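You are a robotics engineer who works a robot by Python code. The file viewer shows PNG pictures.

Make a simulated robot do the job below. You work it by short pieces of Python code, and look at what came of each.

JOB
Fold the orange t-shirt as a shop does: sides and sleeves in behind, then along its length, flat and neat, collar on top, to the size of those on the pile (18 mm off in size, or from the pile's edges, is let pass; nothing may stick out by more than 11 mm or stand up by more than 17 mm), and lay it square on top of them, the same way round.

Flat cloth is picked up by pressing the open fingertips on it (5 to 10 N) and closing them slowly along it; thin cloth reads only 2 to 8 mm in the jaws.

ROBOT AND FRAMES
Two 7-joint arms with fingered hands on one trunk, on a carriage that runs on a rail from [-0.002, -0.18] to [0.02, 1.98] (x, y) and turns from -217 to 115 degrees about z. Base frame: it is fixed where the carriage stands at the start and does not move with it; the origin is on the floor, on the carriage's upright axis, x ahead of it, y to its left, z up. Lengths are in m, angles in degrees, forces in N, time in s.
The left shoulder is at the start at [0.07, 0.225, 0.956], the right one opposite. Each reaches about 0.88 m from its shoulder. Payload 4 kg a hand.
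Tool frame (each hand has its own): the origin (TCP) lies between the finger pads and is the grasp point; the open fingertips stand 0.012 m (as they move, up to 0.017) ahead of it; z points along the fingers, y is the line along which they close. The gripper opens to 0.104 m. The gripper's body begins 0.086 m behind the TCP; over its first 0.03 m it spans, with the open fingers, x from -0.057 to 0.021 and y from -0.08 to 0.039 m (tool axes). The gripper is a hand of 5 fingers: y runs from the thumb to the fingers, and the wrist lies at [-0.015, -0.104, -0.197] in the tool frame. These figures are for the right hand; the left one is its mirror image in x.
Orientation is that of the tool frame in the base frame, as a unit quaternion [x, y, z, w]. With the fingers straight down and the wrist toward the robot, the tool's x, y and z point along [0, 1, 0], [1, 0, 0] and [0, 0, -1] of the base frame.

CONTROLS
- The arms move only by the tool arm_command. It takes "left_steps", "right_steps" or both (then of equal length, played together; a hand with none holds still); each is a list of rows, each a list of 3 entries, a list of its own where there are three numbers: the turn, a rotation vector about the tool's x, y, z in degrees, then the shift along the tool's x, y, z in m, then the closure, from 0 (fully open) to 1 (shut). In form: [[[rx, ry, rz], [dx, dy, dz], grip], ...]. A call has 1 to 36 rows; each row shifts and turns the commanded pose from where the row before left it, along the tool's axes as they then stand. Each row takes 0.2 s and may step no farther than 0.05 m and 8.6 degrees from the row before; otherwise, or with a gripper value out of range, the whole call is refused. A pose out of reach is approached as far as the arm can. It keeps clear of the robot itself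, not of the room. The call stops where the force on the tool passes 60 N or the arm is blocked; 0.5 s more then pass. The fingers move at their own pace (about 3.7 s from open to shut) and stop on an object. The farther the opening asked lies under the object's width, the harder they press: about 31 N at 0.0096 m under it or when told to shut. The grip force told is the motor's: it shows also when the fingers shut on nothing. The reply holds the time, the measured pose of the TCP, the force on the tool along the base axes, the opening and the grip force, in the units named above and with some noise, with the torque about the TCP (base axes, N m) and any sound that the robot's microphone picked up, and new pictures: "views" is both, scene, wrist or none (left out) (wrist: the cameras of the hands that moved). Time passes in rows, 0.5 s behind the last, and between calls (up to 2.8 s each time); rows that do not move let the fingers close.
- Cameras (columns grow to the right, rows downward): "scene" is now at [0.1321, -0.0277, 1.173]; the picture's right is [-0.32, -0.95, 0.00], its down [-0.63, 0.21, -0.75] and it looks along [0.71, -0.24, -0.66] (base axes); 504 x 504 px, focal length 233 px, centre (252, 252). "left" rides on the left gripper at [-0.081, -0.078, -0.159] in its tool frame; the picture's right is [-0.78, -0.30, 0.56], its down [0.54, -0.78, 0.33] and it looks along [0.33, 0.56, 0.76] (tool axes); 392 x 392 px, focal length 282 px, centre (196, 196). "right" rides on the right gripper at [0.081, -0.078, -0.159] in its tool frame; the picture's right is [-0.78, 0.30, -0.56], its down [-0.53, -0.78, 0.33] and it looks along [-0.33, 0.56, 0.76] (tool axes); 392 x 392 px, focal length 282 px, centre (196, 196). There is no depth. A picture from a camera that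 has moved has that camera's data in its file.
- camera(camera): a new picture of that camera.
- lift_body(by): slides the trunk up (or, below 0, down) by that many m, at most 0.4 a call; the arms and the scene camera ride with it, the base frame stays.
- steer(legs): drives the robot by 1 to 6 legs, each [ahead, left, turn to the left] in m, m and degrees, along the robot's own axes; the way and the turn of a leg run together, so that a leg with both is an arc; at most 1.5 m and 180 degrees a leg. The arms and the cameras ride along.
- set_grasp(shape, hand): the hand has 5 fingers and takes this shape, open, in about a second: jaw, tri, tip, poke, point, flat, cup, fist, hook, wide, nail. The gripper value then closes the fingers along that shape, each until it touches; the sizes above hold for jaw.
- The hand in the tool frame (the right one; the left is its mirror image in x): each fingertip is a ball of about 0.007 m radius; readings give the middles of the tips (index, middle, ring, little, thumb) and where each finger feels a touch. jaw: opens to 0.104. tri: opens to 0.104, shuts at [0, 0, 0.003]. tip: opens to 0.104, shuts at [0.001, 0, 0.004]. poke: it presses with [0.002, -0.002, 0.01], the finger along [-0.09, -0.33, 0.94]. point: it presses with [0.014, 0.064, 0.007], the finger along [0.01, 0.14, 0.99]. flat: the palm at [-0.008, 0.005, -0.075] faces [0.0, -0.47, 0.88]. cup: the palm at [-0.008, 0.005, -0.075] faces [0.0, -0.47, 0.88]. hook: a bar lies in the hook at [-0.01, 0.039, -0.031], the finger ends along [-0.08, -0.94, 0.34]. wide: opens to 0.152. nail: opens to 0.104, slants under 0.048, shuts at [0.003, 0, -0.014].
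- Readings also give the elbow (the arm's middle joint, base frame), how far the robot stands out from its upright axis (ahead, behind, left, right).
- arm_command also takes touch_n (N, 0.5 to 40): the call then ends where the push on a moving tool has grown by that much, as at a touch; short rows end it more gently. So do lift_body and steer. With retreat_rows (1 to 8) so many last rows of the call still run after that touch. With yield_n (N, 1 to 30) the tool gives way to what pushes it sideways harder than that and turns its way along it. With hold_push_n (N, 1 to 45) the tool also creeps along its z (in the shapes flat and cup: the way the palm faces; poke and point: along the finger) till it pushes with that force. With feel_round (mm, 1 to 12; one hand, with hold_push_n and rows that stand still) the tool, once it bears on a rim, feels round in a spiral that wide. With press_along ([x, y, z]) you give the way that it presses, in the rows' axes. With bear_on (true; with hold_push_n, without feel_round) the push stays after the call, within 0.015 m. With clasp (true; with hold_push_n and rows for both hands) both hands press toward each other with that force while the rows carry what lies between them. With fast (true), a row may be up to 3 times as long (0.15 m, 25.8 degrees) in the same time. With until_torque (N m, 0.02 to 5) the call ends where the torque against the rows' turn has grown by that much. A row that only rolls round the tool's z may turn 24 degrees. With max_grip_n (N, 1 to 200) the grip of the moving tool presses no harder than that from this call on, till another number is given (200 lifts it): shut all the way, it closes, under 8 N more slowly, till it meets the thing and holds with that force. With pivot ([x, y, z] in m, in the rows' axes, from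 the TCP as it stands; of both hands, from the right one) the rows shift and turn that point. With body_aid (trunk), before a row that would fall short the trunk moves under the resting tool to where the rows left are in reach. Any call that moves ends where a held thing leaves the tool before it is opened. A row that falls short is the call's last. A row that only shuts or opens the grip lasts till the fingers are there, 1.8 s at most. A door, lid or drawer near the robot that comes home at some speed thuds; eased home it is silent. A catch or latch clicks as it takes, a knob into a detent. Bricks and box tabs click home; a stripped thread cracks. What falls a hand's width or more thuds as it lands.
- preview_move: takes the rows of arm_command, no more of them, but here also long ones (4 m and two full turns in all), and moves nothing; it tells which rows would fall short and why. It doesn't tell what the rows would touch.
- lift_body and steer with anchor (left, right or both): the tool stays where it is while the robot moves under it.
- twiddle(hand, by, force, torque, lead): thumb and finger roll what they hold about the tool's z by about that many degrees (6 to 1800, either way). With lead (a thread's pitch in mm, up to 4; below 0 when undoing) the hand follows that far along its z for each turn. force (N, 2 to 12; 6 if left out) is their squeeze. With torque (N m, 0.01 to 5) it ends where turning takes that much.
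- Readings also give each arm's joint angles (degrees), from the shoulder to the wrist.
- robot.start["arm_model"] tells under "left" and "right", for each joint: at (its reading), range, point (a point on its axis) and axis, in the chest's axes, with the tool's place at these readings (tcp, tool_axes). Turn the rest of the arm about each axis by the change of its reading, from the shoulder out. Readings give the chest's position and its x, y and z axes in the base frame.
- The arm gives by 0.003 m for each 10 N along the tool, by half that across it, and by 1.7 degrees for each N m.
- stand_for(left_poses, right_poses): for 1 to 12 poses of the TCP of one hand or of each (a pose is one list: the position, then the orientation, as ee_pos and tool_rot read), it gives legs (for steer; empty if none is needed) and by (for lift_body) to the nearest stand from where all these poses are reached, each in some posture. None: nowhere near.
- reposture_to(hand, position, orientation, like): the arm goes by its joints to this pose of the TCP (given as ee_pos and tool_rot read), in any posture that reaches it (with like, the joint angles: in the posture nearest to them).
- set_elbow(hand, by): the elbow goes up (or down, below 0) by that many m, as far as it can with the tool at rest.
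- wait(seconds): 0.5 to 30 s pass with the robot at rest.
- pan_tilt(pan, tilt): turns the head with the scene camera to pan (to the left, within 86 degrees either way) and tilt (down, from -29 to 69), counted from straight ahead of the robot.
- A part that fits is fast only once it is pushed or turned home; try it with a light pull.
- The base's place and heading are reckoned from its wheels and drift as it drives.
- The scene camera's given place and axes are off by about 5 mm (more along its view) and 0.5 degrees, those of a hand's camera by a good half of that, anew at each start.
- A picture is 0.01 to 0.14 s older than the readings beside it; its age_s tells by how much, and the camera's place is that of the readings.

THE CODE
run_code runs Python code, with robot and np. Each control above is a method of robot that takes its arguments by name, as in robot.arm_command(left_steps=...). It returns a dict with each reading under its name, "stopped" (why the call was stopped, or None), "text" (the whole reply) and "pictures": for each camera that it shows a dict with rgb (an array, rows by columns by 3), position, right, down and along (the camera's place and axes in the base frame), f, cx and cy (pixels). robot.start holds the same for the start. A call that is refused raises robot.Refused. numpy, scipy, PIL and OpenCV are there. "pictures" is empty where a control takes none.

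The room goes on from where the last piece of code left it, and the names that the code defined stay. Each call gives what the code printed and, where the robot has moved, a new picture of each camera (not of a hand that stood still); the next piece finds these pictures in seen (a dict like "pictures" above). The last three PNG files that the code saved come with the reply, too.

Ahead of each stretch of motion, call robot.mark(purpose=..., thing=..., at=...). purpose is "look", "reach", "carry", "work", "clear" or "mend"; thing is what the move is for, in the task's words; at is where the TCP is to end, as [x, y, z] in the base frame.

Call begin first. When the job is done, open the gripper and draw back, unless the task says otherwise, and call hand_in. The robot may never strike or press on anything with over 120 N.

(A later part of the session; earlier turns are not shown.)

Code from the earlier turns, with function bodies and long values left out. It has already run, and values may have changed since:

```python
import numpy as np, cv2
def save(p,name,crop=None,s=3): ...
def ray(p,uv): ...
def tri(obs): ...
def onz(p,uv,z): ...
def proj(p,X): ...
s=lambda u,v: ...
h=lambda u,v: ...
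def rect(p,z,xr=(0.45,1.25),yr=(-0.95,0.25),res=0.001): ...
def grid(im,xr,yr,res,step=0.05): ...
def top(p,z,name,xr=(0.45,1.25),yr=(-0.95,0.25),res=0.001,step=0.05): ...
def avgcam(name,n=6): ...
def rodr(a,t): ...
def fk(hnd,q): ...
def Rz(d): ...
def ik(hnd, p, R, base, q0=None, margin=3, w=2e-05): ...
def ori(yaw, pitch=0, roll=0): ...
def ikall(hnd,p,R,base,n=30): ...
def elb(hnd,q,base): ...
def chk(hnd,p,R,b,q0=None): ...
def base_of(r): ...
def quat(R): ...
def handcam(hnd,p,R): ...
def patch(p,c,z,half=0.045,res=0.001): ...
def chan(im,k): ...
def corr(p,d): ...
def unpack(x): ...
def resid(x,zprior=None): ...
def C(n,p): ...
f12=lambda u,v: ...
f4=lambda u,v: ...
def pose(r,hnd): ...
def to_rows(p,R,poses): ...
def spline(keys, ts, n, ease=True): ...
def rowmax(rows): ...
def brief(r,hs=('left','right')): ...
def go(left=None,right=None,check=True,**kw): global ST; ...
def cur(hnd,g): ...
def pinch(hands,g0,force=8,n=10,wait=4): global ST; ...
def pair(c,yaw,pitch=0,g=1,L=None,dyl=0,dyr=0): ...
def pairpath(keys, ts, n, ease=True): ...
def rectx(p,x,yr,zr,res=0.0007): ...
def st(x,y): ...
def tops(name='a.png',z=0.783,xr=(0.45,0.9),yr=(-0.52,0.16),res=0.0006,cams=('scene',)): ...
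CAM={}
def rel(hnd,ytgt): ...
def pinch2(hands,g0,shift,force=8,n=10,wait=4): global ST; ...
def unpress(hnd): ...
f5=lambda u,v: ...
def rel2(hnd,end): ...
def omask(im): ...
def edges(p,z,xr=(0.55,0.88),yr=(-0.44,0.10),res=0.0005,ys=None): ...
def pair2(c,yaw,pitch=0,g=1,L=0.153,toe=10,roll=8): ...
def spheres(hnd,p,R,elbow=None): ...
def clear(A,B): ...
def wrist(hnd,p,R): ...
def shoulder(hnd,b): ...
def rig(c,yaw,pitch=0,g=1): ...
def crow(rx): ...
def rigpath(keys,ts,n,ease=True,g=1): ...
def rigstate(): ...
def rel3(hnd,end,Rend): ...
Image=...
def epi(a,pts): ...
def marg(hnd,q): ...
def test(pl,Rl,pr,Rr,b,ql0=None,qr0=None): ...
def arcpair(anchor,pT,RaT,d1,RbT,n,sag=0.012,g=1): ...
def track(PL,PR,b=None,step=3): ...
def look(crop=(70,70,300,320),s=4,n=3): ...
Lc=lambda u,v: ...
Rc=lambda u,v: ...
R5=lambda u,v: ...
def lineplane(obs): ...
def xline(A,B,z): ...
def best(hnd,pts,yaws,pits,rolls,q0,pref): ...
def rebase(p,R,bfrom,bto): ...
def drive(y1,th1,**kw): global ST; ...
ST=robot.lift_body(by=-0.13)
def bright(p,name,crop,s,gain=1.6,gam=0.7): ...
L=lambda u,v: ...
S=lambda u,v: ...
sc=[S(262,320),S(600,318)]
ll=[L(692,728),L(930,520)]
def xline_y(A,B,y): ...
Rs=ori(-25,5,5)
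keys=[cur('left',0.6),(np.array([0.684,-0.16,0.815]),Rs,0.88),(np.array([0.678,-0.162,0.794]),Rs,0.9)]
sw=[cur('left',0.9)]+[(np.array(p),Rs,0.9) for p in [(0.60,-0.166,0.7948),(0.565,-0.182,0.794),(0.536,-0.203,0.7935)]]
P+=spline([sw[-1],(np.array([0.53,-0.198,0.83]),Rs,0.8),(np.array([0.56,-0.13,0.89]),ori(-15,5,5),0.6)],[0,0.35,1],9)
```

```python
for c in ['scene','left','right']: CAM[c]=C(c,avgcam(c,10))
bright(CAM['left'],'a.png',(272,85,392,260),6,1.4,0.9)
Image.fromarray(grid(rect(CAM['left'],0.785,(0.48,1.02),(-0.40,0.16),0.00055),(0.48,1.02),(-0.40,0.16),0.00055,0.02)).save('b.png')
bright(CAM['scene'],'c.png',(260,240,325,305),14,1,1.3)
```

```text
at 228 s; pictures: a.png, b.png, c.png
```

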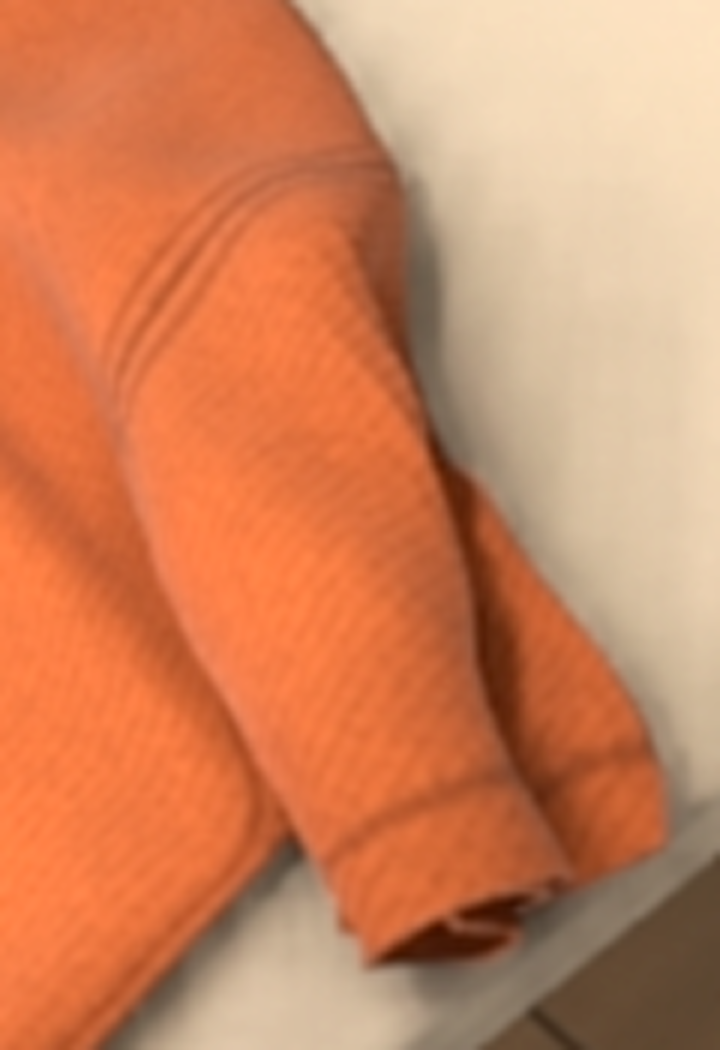

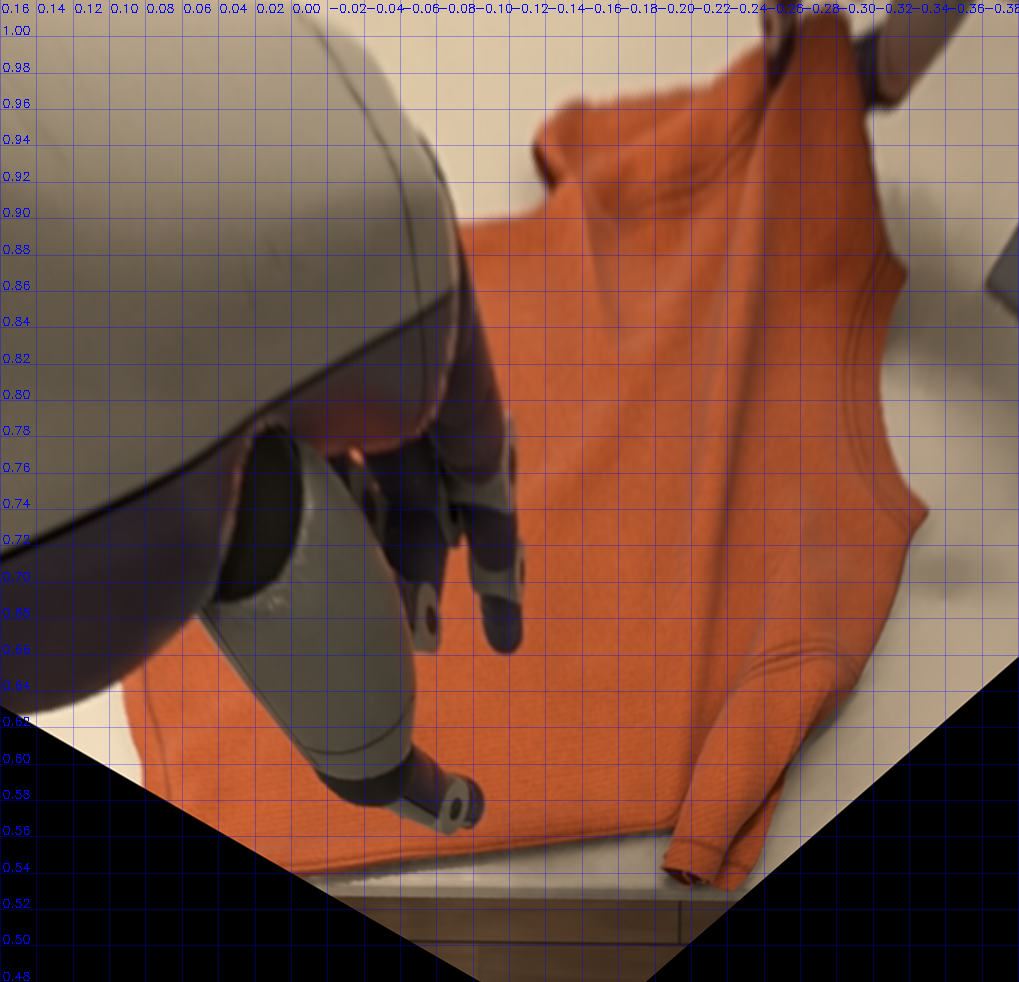

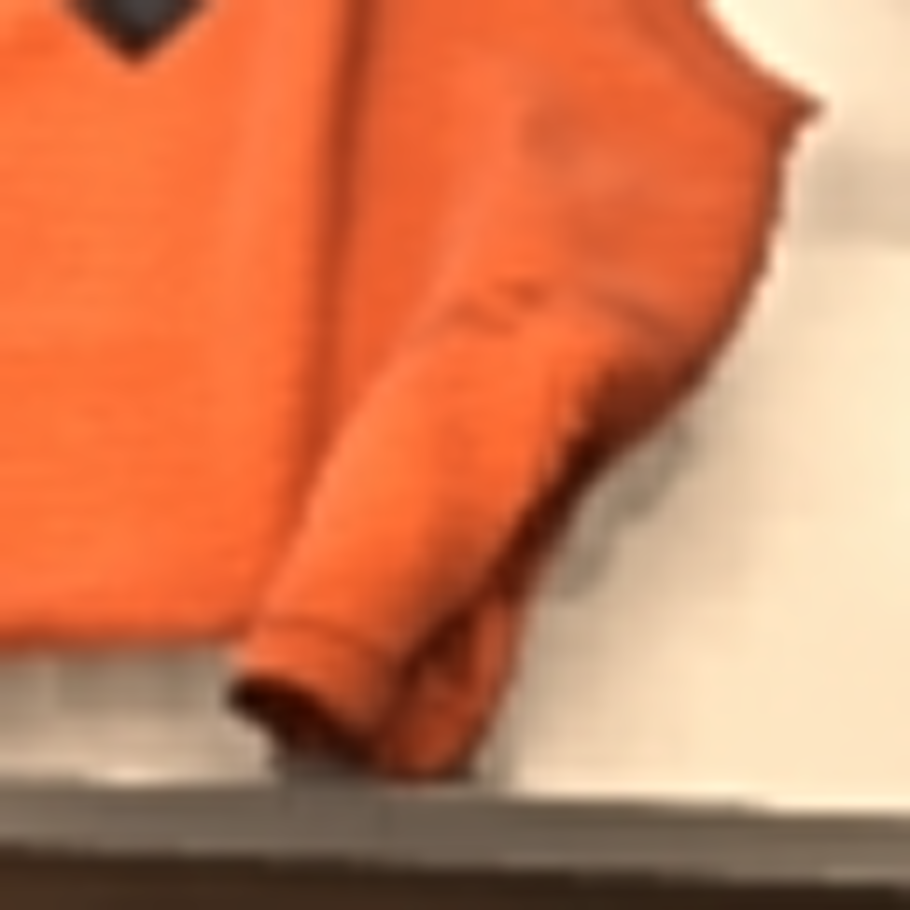

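```python
p,R=pose(ST,'right')
PR=[(p,R,0.8),(p,R,0.6),(p+[0,-0.003,0],R,0.45),(p+[-0.002,-0.008,0.002],R,0.45)]
PR+=spline([PR[-1],(p+[-0.02,-0.025,0.06],ori(60,25,20),0.45),(np.array([0.76,-0.29,0.92]),ori(30,10,8),0.5),(np.array([0.60,-0.29,0.89]),ori(0,0,0),0.6)],[0,0.22,0.6,1],20)
PL=spline([cur('left',0.6),(np.array([0.555,0.06,0.875]),ori(8,0,0),0.6)],[0,1],14);PL+=[PL[-1]]*(len(PR)-len(PL))
track(PL,PR,step=6)
robot.mark(purpose='reach',thing='orange t-shirt, near side',at=[0.60,-0.29,0.89])
go(left=PL,right=PR);brief(ST)
for c in ['scene','left','right']: CAM[c]=C(c,avgcam(c,5))
save(CAM['left'],'b.png',s=2.3);save(CAM['right'],'c.png',s=2.6)
def topimg(c,name,z=0.783,xr=(0.48,1.02),yr=(-0.40,0.16),res=0.00055):
    Image.fromarray(grid(rect(CAM[c],z,xr,yr,res),xr,yr,res,0.02)).save(name)
topimg('scene','a.png')
```

```text
5 [ 85.  16. -85.  96.  54. -69.  59.] 0.0 [ 62.  36. -31.  35. 100. -43. -84.] 0.0 0.254 0.817
11 [ 86.  24. -86.  97.  55. -73.  62.] 0.0 [ 58.  47. -34.  68.  65. -50. -25.] 0.0 0.259 0.865
17 [ 86.  26. -86.  97.  55. -74.  62.] 0.0 [ 50.  55. -32. 104.  45. -81.  30.] 0.0 0.157 0.864
23 [ 86.  26. -86.  97.  55. -74.  62.] 0.0 [  42.   57.  -30.  123.   43. -100.   59.] 0.0 0.113 0.864
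t 233.4 stopped: None base [-0.0022, -0.1778, 21.4] 1.0787
left [0.5545 0.0599 0.8758] yaw 8.1 z [ 0.001  0.007 -1.   ] F [0.2, -0.3, -0.2] T [0.04, 0.01, 0.02] w 0.0402 gf 0.1 q [86.6, 25.7, -86.6, 97.0, 54.8, -73.5, 62.0]
    tips [[-0.0004, 0.0278, 0.0041], [0.0095, -0.0037, -0.0475], [0.0256, -0.0071, -0.0564], [0.0359, -0.008, -0.0625], [0.0001, -0.0293, 0.0028]]
right [ 0.5992 -0.2905  0.8905] yaw 0.0 z [-0.001  0.001 -1.   ] F [0.2, 0.1, -0.2] T [-0.02, 0.01, -0.01] w 0.0411 gf 0.0 q [56.6, 65.0, -48.8, 122.1, 48.8, -92.4, 66.9]
    tips [[-0.0007, 0.0282, 0.0037], [-0.0087, -0.0035, -0.0476], [-0.0244, -0.007, -0.0549], [-0.0359, -0.0081, -0.0619], [-0.0008, -0.029, 0.0032]]
at 233 s; pictures: scene, right, left, b.png, c.png, a.png
```

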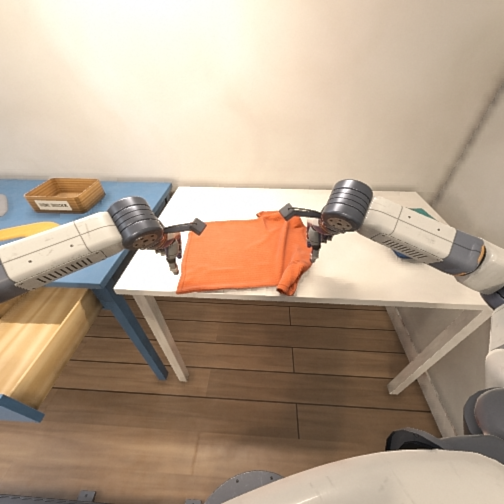

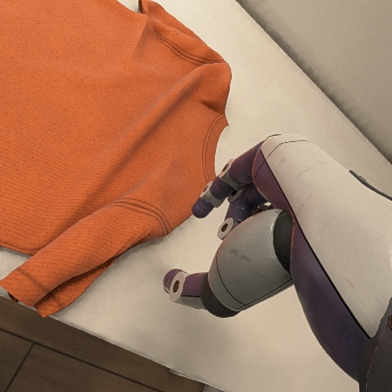

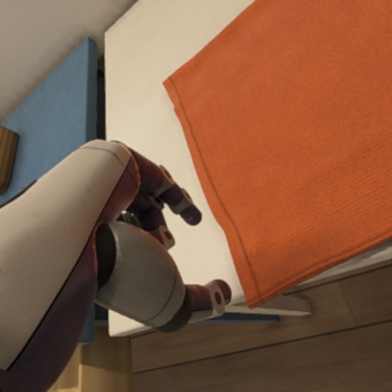

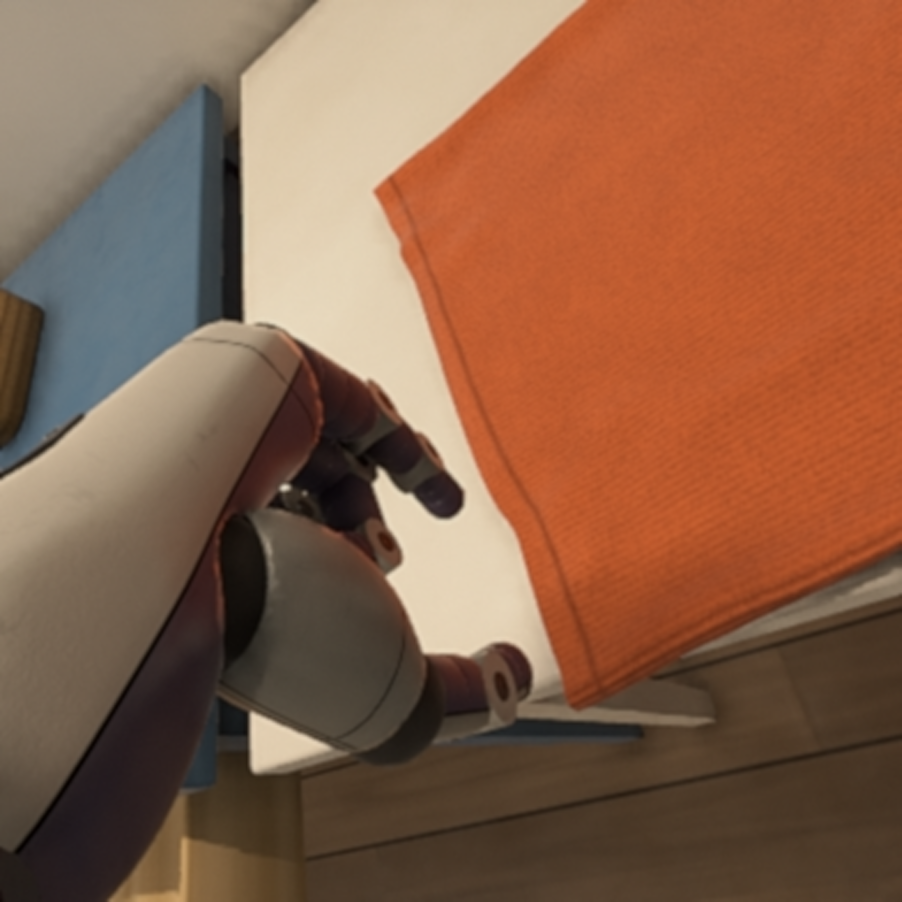

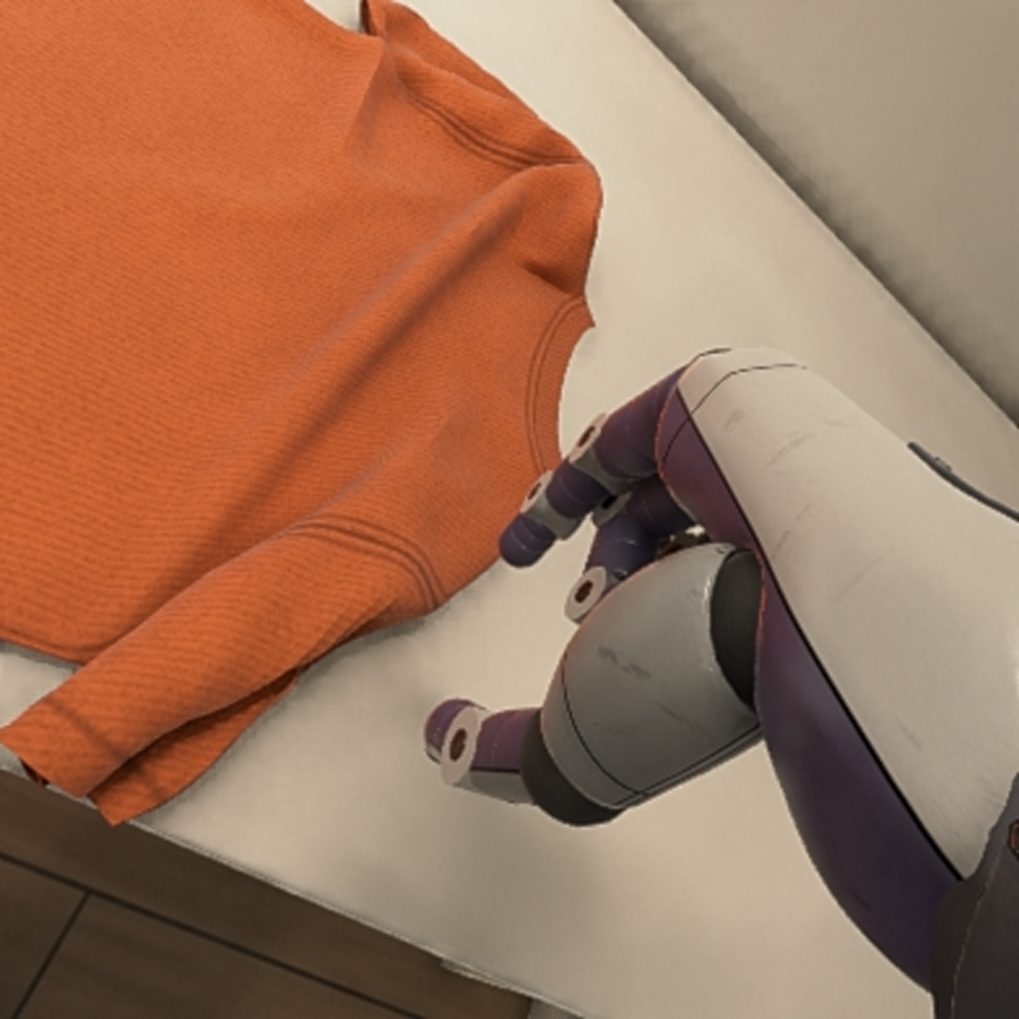

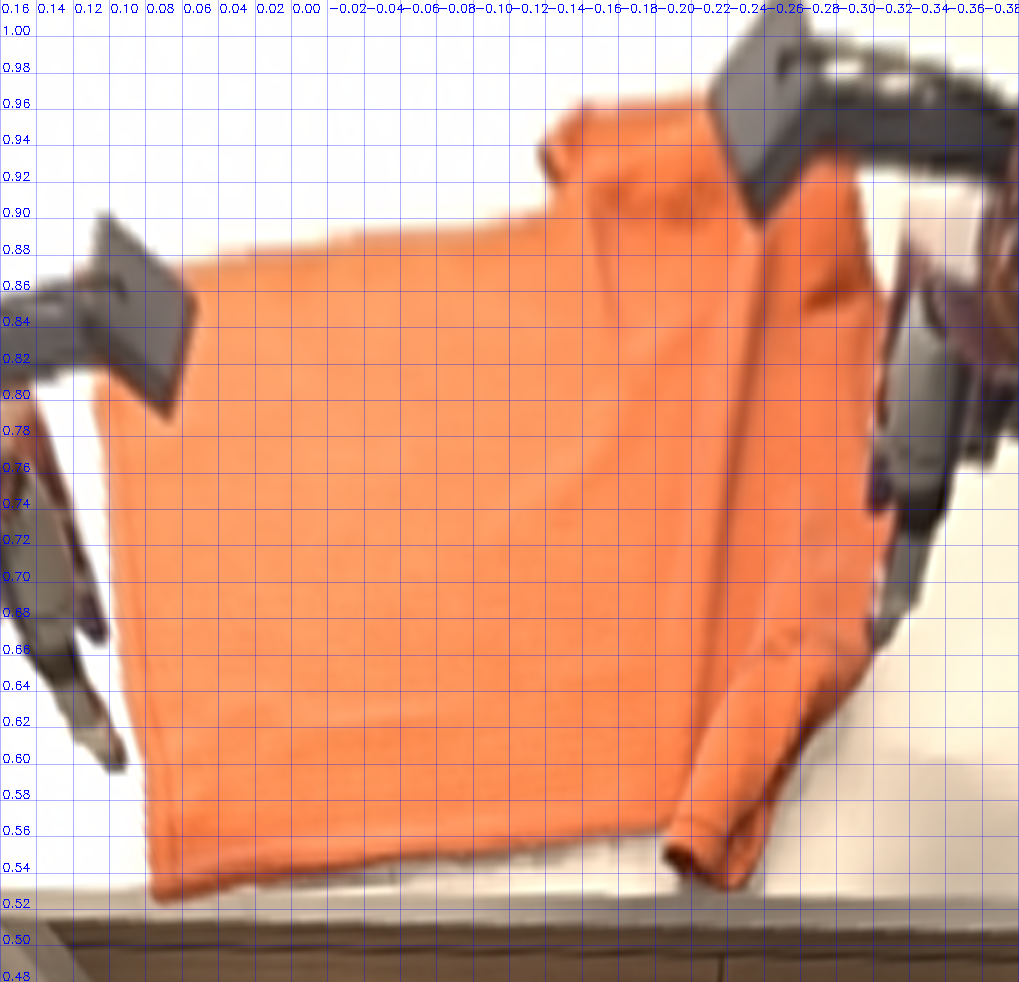

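```python
topimg('left','a.png',z=0.7815,xr=(0.49,0.69),yr=(-0.06,0.14),res=0.0002)
topimg('right','b.png',z=0.783,xr=(0.49,0.73),yr=(-0.37,-0.13),res=0.00024)
Rr=lambda u,v:(CAM['right'],(u/2.6,v/2.6));Lq=lambda u,v:(CAM['left'],(u/2.3,v/2.3))
print('hem corner',onz(*Lq(575,709),0.782),onz(*Lq(575,709),0.787))
print('table edge',onz(*Lq(400,738),0.78),onz(*Lq(800,603),0.78),onz(*Rr(200,853),0.78),onz(*Rr(500,985),0.78))
```

```text
hem corner [0.52453889 0.077983   0.782     ] [0.52385816 0.07582596 0.787     ]
table edge [0.53355049 0.1649034  0.78      ] [ 0.53703192 -0.01121897  0.78      ] [ 0.53005743 -0.26954097  0.78      ] [ 0.52730154 -0.39266683  0.78      ]
at 233 s; pictures: a.png, b.png
```

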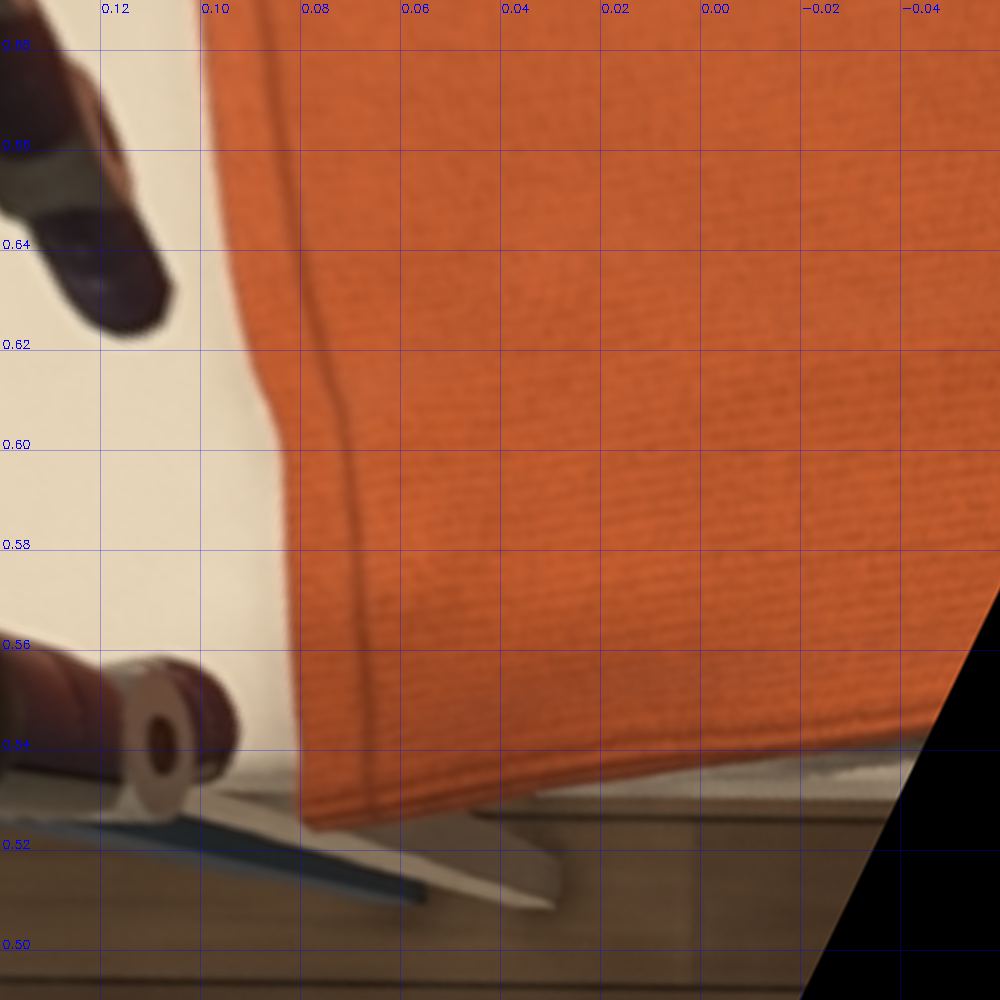

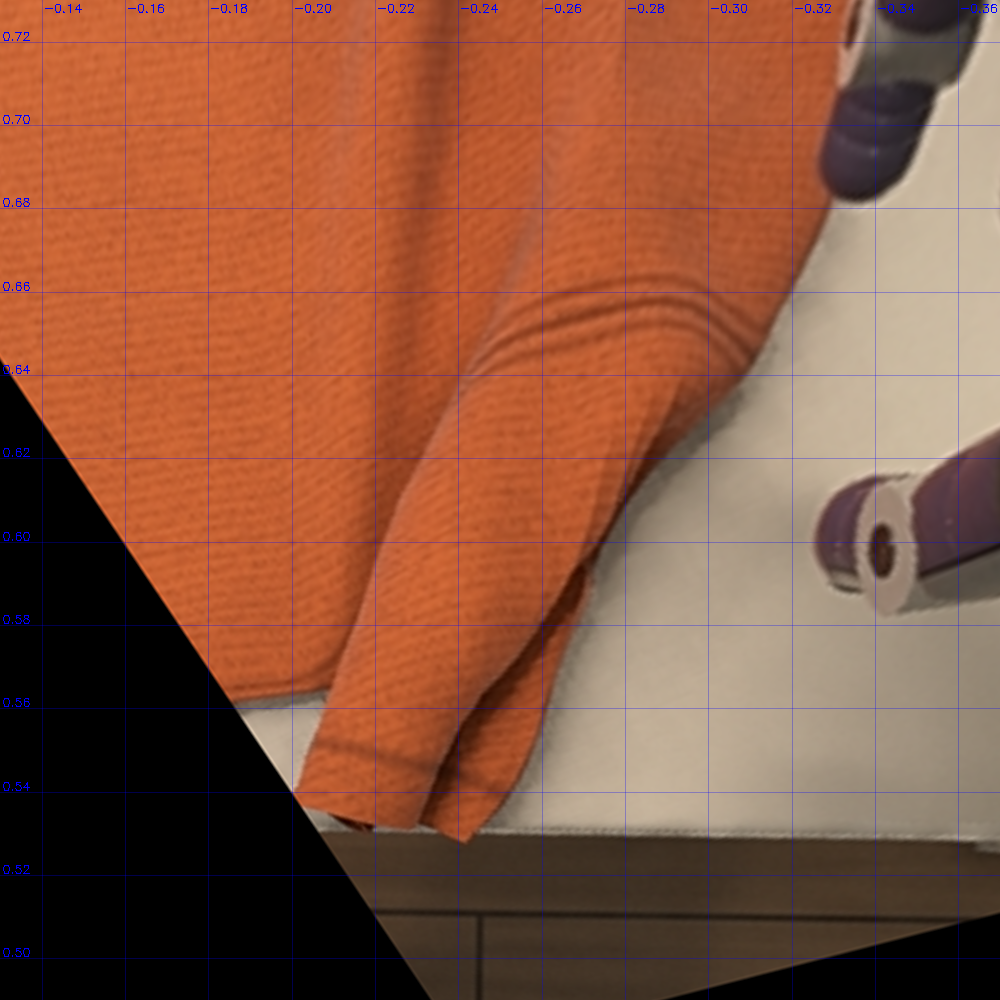

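```python
b=(-0.07,6,1.078)
for nm,pl,Rl,pr,Rr_ in [('grasp',(0.53,0.058,0.77),ori(8,58),(0.53,-0.245,0.77),ori(-18,58)),('drag',(0.47,0.10,0.81),ori(0,35),(0.39,-0.27,0.81),ori(0,35)),('over',(0.61,0.10,0.805),ori(0,-15),(0.70,-0.27,0.805),ori(0,-15))]:
    t=test(pl,Rl,pr,Rr_,b,ST['left_joint angles'],ST['right_joint angles']);print(nm,t[0].round(),round(t[1],4),t[2].round(),round(t[3],4),round(t[4],3),elb('left',t[0],b).round(2),elb('right',t[2],b).round(2))
robot.mark(purpose='reach',thing='orange t-shirt, near side',at=[0.55,-0.33,0.89])
drive(-0.07,6.0);brief(ST)
for c in ['scene','left','right']: CAM[c]=C(c,avgcam(c,5))
topimg('left','a.png',z=0.7815,xr=(0.49,0.69),yr=(-0.06,0.14),res=0.0002)
topimg('right','b.png',z=0.783,xr=(0.49,0.73),yr=(-0.37,-0.13),res=0.00024)
topimg('scene','c.png')
```

```text
grasp [  64.   27. -119.  110.  -39. -102.  115.] 0.0 [  38.   45.  -90.  117.  -53. -103.  103.] 0.0 -0.001 [0.31 0.33 0.93] [ 0.27 -0.5   0.88]
drag [ 62.  50. -99. 136. -18. -82.  95.] 0.0 [ 24.  69. -92. 141. -59. -86. 108.] 0.0528 0.155 [0.22 0.43 0.96] [ 0.18 -0.59  0.95]
over [ 82.  29. -87.  84.  66. -74.  51.] 0.0 [ 66.  36. -56.  71.  53. -82.  33.] 0.0 0.159 [0.33 0.34 1.03] [ 0.38 -0.44  0.97]
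t 235.1 stopped: None base [0.0015, -0.0737, 6.0] 1.0785
left [0.5987 0.0117 0.8754] yaw -7.1 z [ 0.003  0.005 -1.   ] F [-0.1, -0.2, -0.1] T [0.03, -0.02, 0.02] w 0.0402 gf 0.1 q [86.6, 25.7, -86.6, 97.0, 54.8, -73.5, 62.0]
    tips [[-0.0004, 0.0278, 0.0041], [0.0095, -0.0037, -0.0475], [0.0256, -0.0071, -0.0564], [0.0359, -0.008, -0.0625], [0.0001, -0.0293, 0.0028]]
right [ 0.5507 -0.3383  0.8903] yaw -15.1 z [-0.001  0.002 -1.   ] F [0.1, 0.1, -0.3] T [-0.02, -0.01, 0.0] w 0.0411 gf 0.1 q [56.6, 64.9, -48.8, 121.9, 48.8, -92.4, 66.7]
    tips [[-0.0007, 0.0282, 0.0037], [-0.0087, -0.0035, -0.0476], [-0.0244, -0.007, -0.0549], [-0.0359, -0.0081, -0.0619], [-0.0008, -0.029, 0.0032]]
at 235 s; pictures: scene, right, left, a.png, b.png, c.png
```

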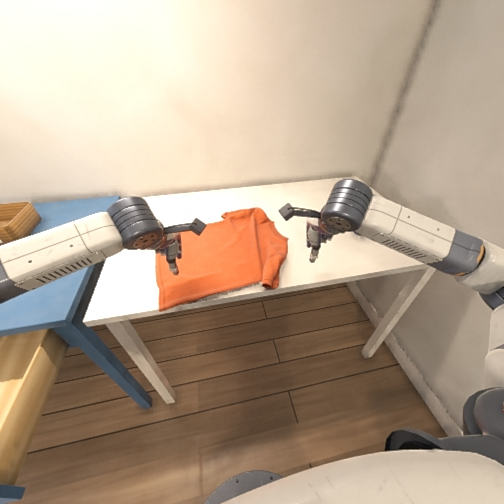

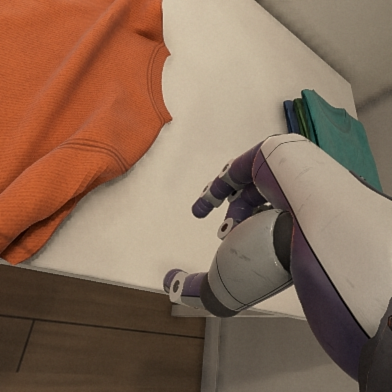

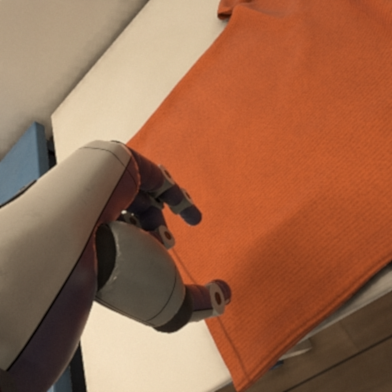

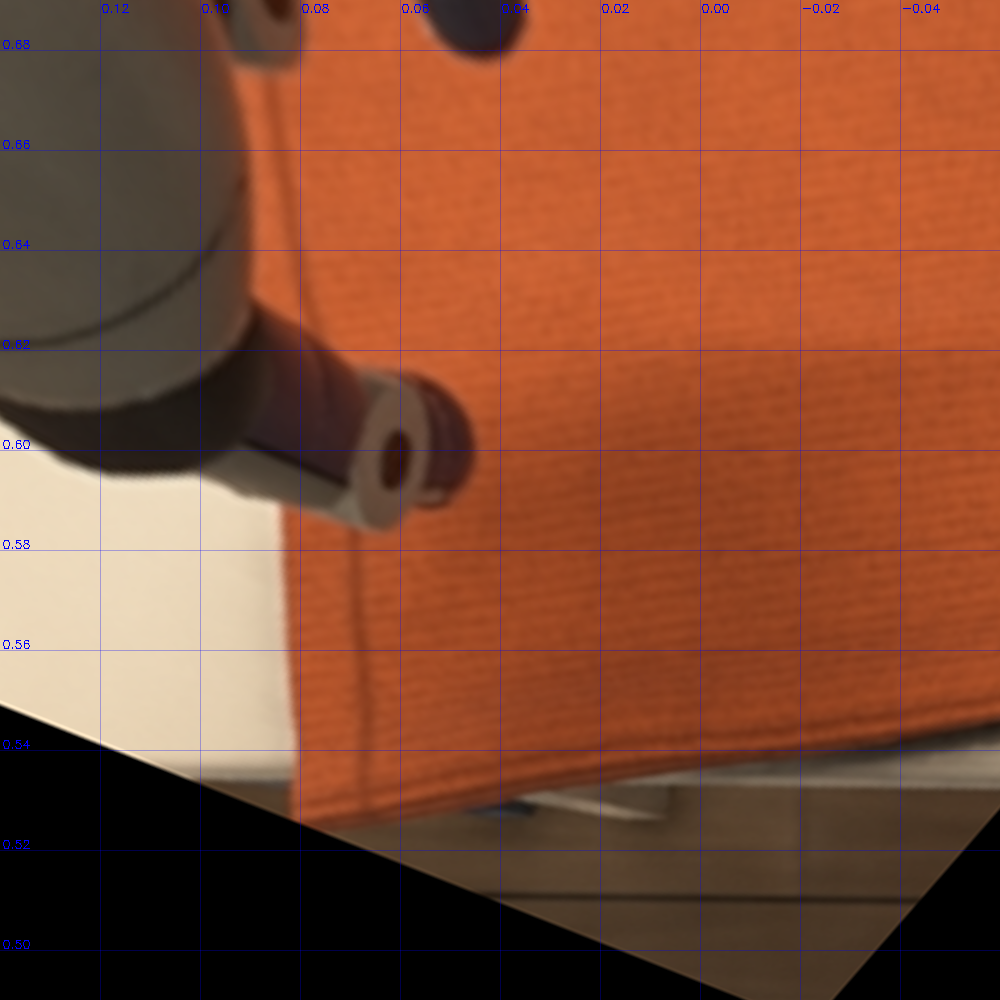

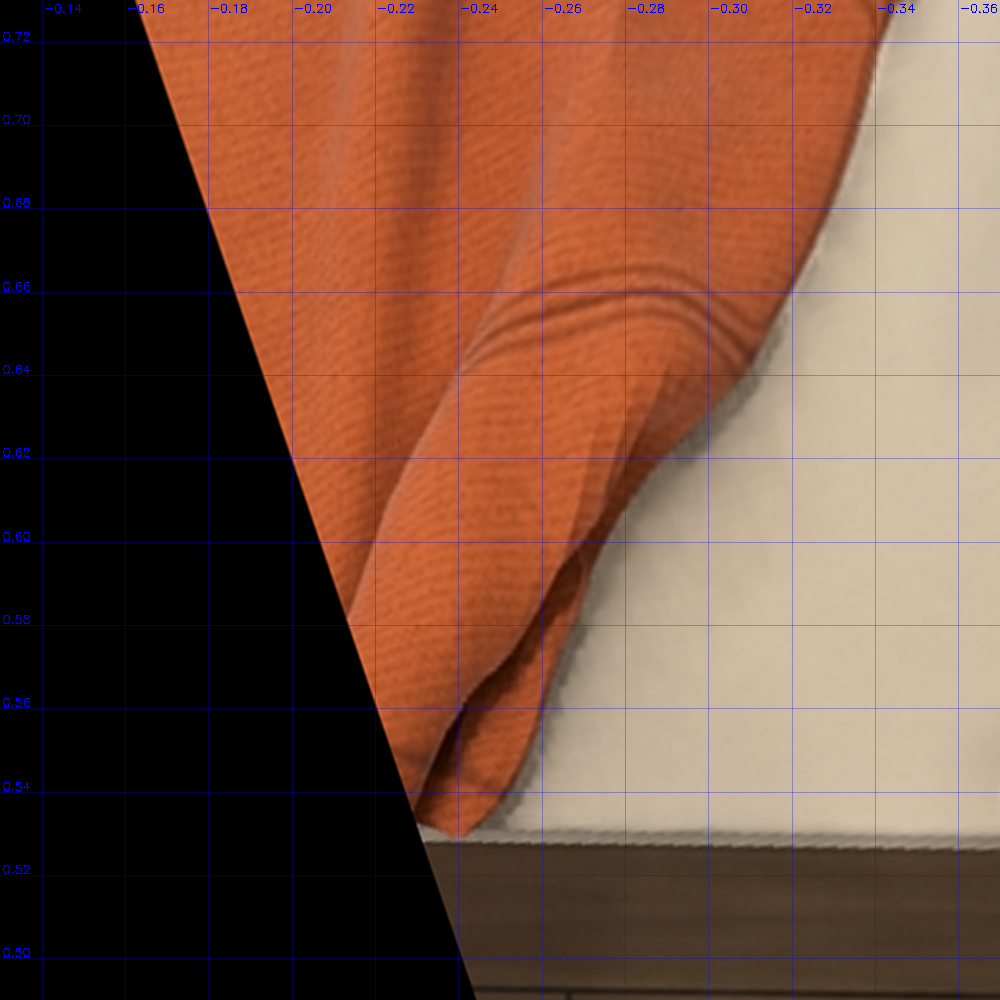

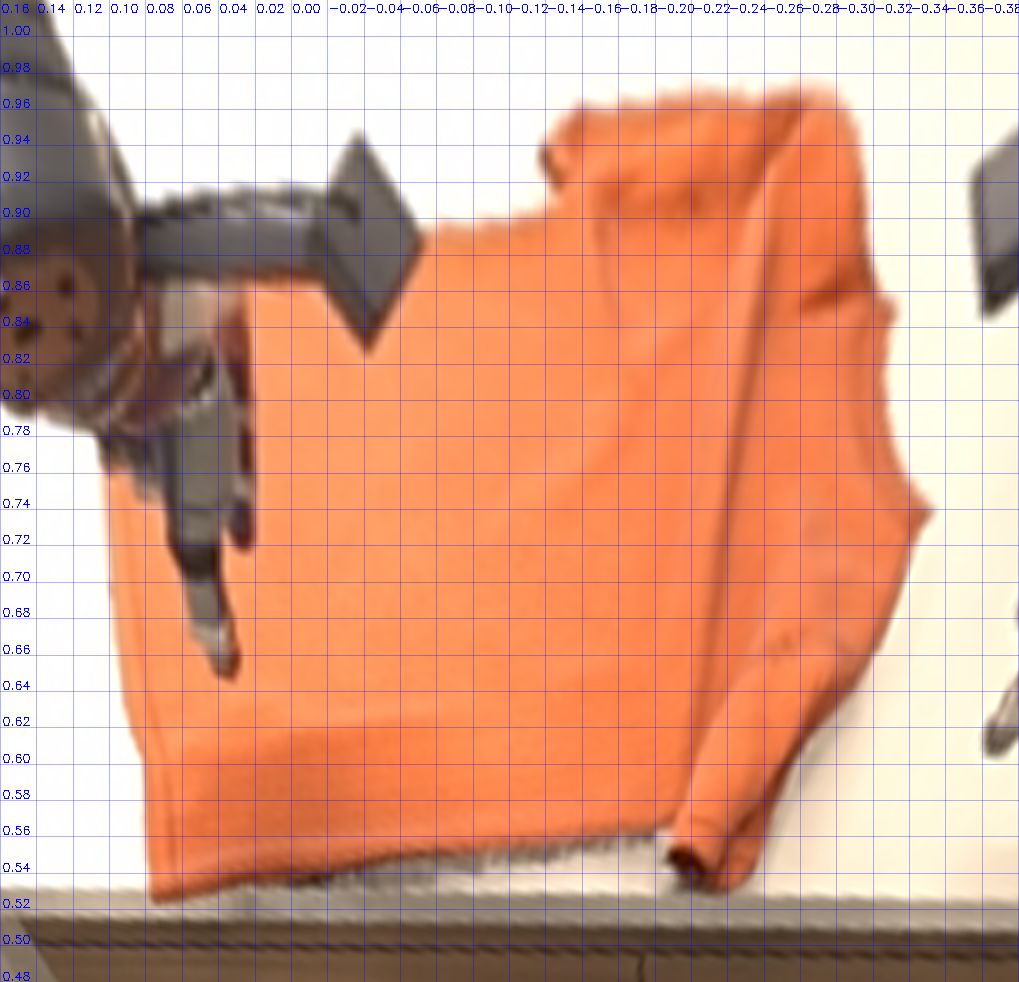

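```python
for cz in (1.078,0.98):
    b=(-0.0737,6,cz);ql=ST['left_joint angles'];qr=ST['right_joint angles'];print(cz)
    for nm,pl,Rl,pr,Rr_ in [('pre',(0.55,0.058,0.82),ori(0,30),(0.55,-0.25,0.82),ori(-5,30)),('grasp',(0.525,0.058,0.768),ori(2,52),(0.52,-0.248,0.768),ori(-6,52)),('lift',(0.51,0.11,0.81),ori(0,35),(0.49,-0.26,0.83),ori(0,25)),('drag',(0.485,0.10,0.82),ori(0,30),(0.43,-0.27,0.87),ori(0,10)),('top',(0.545,0.10,0.85),ori(0,5),(0.55,-0.27,0.94),ori(0,-5)),('over',(0.61,0.10,0.805),ori(0,-25),(0.70,-0.27,0.805),ori(0,-20))]:
        t=test(pl,Rl,pr,Rr_,b,ql,qr);ql,qr=t[0],t[2];print(nm,t[0].round(),round(t[1],4),t[2].round(),round(t[3],4),round(t[4],3),elb('left',t[0],b).round(2),elb('right',t[2],b).round(2))
```

```text
1.078
pre [ 68.  39. -93. 122.  -1. -78.  90.] 0.0 [ 40.  57. -64. 132.  -7. -81.  83.] 0.0 0.065 [0.28 0.38 0.97] [ 0.25 -0.55  0.93]
grasp [  56.   36. -106.  116.  -42.  -86.  107.] 0.0 [ 27.  54. -77. 124. -52. -84. 102.] 0.0 0.051 [0.26 0.36 0.91] [ 0.22 -0.54  0.89]
lift [  68.   50. -102.  130.  -14.  -76.   98.] 0.0 [ 44.  67. -69. 141.   2. -78.  84.] 0.0116 0.146 [0.23 0.43 0.99] [ 0.24 -0.58  0.98]
drag [  70.   50. -100.  135.   -6.  -80.   95.] 0.0 [ 68.  70. -69. 141.  48. -85.  74.] 0.0429 0.163 [0.24 0.43 0.99] [ 0.25 -0.59  1.03]
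top [ 82.  43. -88. 116.  43. -75.  73.] 0.0 [ 79.  59. -64. 118.  64. -92.  59.] 0.0 0.168 [0.28 0.4  1.04] [ 0.31 -0.55  1.05]
over [ 79.  24. -81.  72.  71. -83.  42.] 0.0 [ 74.  35. -70.  65.  65. -80.  33.] 0.0 0.153 [0.34 0.31 1.02] [ 0.39 -0.44  1.01]
0.98
pre [ 79.  40. -87. 127.  15. -83.  85.] 0.0 [ 52.  58. -57. 138.  10. -90.  75.] 0.0 0.065 [0.29 0.39 0.93] [ 0.28 -0.55  0.87]
grasp [  66.   39. -102.  128.  -30.  -90.   98.] 0.0 [ 36.  58. -73. 138. -40. -88.  91.] 0.0 0.051 [0.28 0.38 0.86] [ 0.24 -0.55  0.82]
lift [ 78.  52. -93. 138.   4. -80.  90.] 0.0 [ 64.  66. -61. 141.  32. -87.  74.] 0.0321 0.146 [0.24 0.44 0.93] [ 0.27 -0.58  0.92]
drag [ 82.  51. -91. 141.  14. -84.  89.] 0.0017 [ 82.  68. -59. 141.  67. -97.  72.] 0.0328 0.163 [0.25 0.43 0.95] [ 0.27 -0.58  0.97]
top [ 90.  43. -79. 116.  56. -83.  67.] 0.0 [  90.   54.  -60.  111.   73. -102.   56.] 0.0 0.168 [0.29 0.4  0.98] [ 0.33 -0.53  0.99]
over [ 87.  24. -77.  72.  76. -92.  41.] 0.0 [ 83.  35. -68.  65.  68. -90.  32.] 0.0 0.153 [0.35 0.31 0.97] [ 0.4  -0.44  0.95]
at 235 s; pictures: none, as the robot has not moved
```

```python
def hg(g): return 0.007+0.053*(1-g)
def byidx(I,R,g): return (np.array(I,float)-R@np.array([0,hg(g),0.004]),R,g)
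RL=ori(2,52);RR=ori(-8,52)
IL=np.array([0.555,0.058,0.7877]);IR=np.array([0.554,-0.250,0.7875])
kl=[cur('left',0.6),byidx(IL+[-0.012,0,0.045],ori(1,42),0.5),byidx(IL+[0,0,0.008],RL,0.5)]
kr=[cur('right',0.6),byidx(IR+[-0.008,-0.008,0.05],ori(-8,42),0.5),byidx(IR+[0,-0.002,0.012],RR,0.5)]
PL=spline(kl,[0,0.68,1],16)+[byidx(IL+[0,0,d],RL,0.5) for d in (0.004,0.0015,0,0,0)]
PR=spline(kr,[0,0.68,1],16)+[byidx(IR+[0,0,d],RR,0.5) for d in (0.006,0.002,0,0,0)]
track(PL,PR,step=4)
robot.mark(purpose='reach',thing='orange t-shirt, near hem corner and sleeve',at=PR[-1][0].tolist())
go(left=PL,right=PR);brief(ST)
def tipsW(h):
    p,R=pose(ST,h);t=np.array(ST[h+'_fingertips']);return (p+R@t[0]).round(4),(p+R@t[4]).round(4)
print(tipsW('left'),tipsW('right'));look(crop=(120,200,330,350),s=4.5)
```

```text
3 [ 81.  34. -89. 116.  34. -76.  77.] 0.0 [ 50.  64. -53. 133.  29. -91.  77.] 0.0 0.09 0.843
7 [ 70.  40. -96. 128.  -2. -82.  91.] 0.0 [ 40.  59. -65. 139.  -8. -90.  86.] 0.0 0.067 0.806
11 [  61.   38. -104.  124.  -30.  -86.  101.] 0.0 [ 32.  56. -75. 132. -38. -87.  94.] 0.0 0.052 0.767
15 [  58.   35. -107.  115.  -41.  -86.  108.] 0.0 [ 30.  53. -78. 124. -50. -86. 101.] 0.0 0.045 0.737
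19 [  57.   35. -107.  114.  -42.  -86.  108.] 0.0 [ 29.  52. -79. 122. -51. -86. 102.] 0.0 0.043 0.729
20 [  57.   35. -107.  114.  -42.  -86.  108.] 0.0 [ 29.  52. -79. 122. -51. -86. 102.] 0.0 0.043 0.729
t 239.4 stopped: None base [0.0015, -0.0734, 6.0] 1.0779
left [0.5311 0.0572 0.7639] yaw 1.7 z [ 0.789  0.026 -0.614] F [-0.4, -0.8, 1.1] T [-0.05, -0.11, 0.11] w 0.0516 gf 0.1 q [58.7, 34.5, -108.6, 113.8, -40.8, -86.6, 109.3]
    tips [[0.0002, 0.0348, 0.0035], [0.0095, -0.0037, -0.0475], [0.0256, -0.0071, -0.0564], [0.0359, -0.008, -0.0625], [0.0006, -0.0327, 0.003]]
right [ 0.5302 -0.2467  0.7642] yaw -7.8 z [ 0.784 -0.11  -0.612] F [-0.2, 0.5, 1.6] T [-0.01, -0.05, -0.04] w 0.0522 gf 0.1 q [28.4, 51.8, -77.6, 121.8, -51.4, -85.2, 101.4]
    tips [[0.0004, 0.0336, 0.0037], [-0.0087, -0.0035, -0.0476], [-0.0244, -0.007, -0.0549], [-0.0359, -0.0081, -0.0619], [-0.0006, -0.0339, 0.0024]]
    left_mean force [-0.36, -0.74, 0.81]
    right_mean force [-0.06, 0.43, 1.57]
(array([0.5552, 0.0581, 0.7892]), array([0.5134, 0.0573, 0.7362])) (array([ 0.5535, -0.2495,  0.7885]), array([ 0.5115, -0.2448,  0.7359]))
at 239 s; pictures: scene, right, left, a.png, b.png, c.png
```

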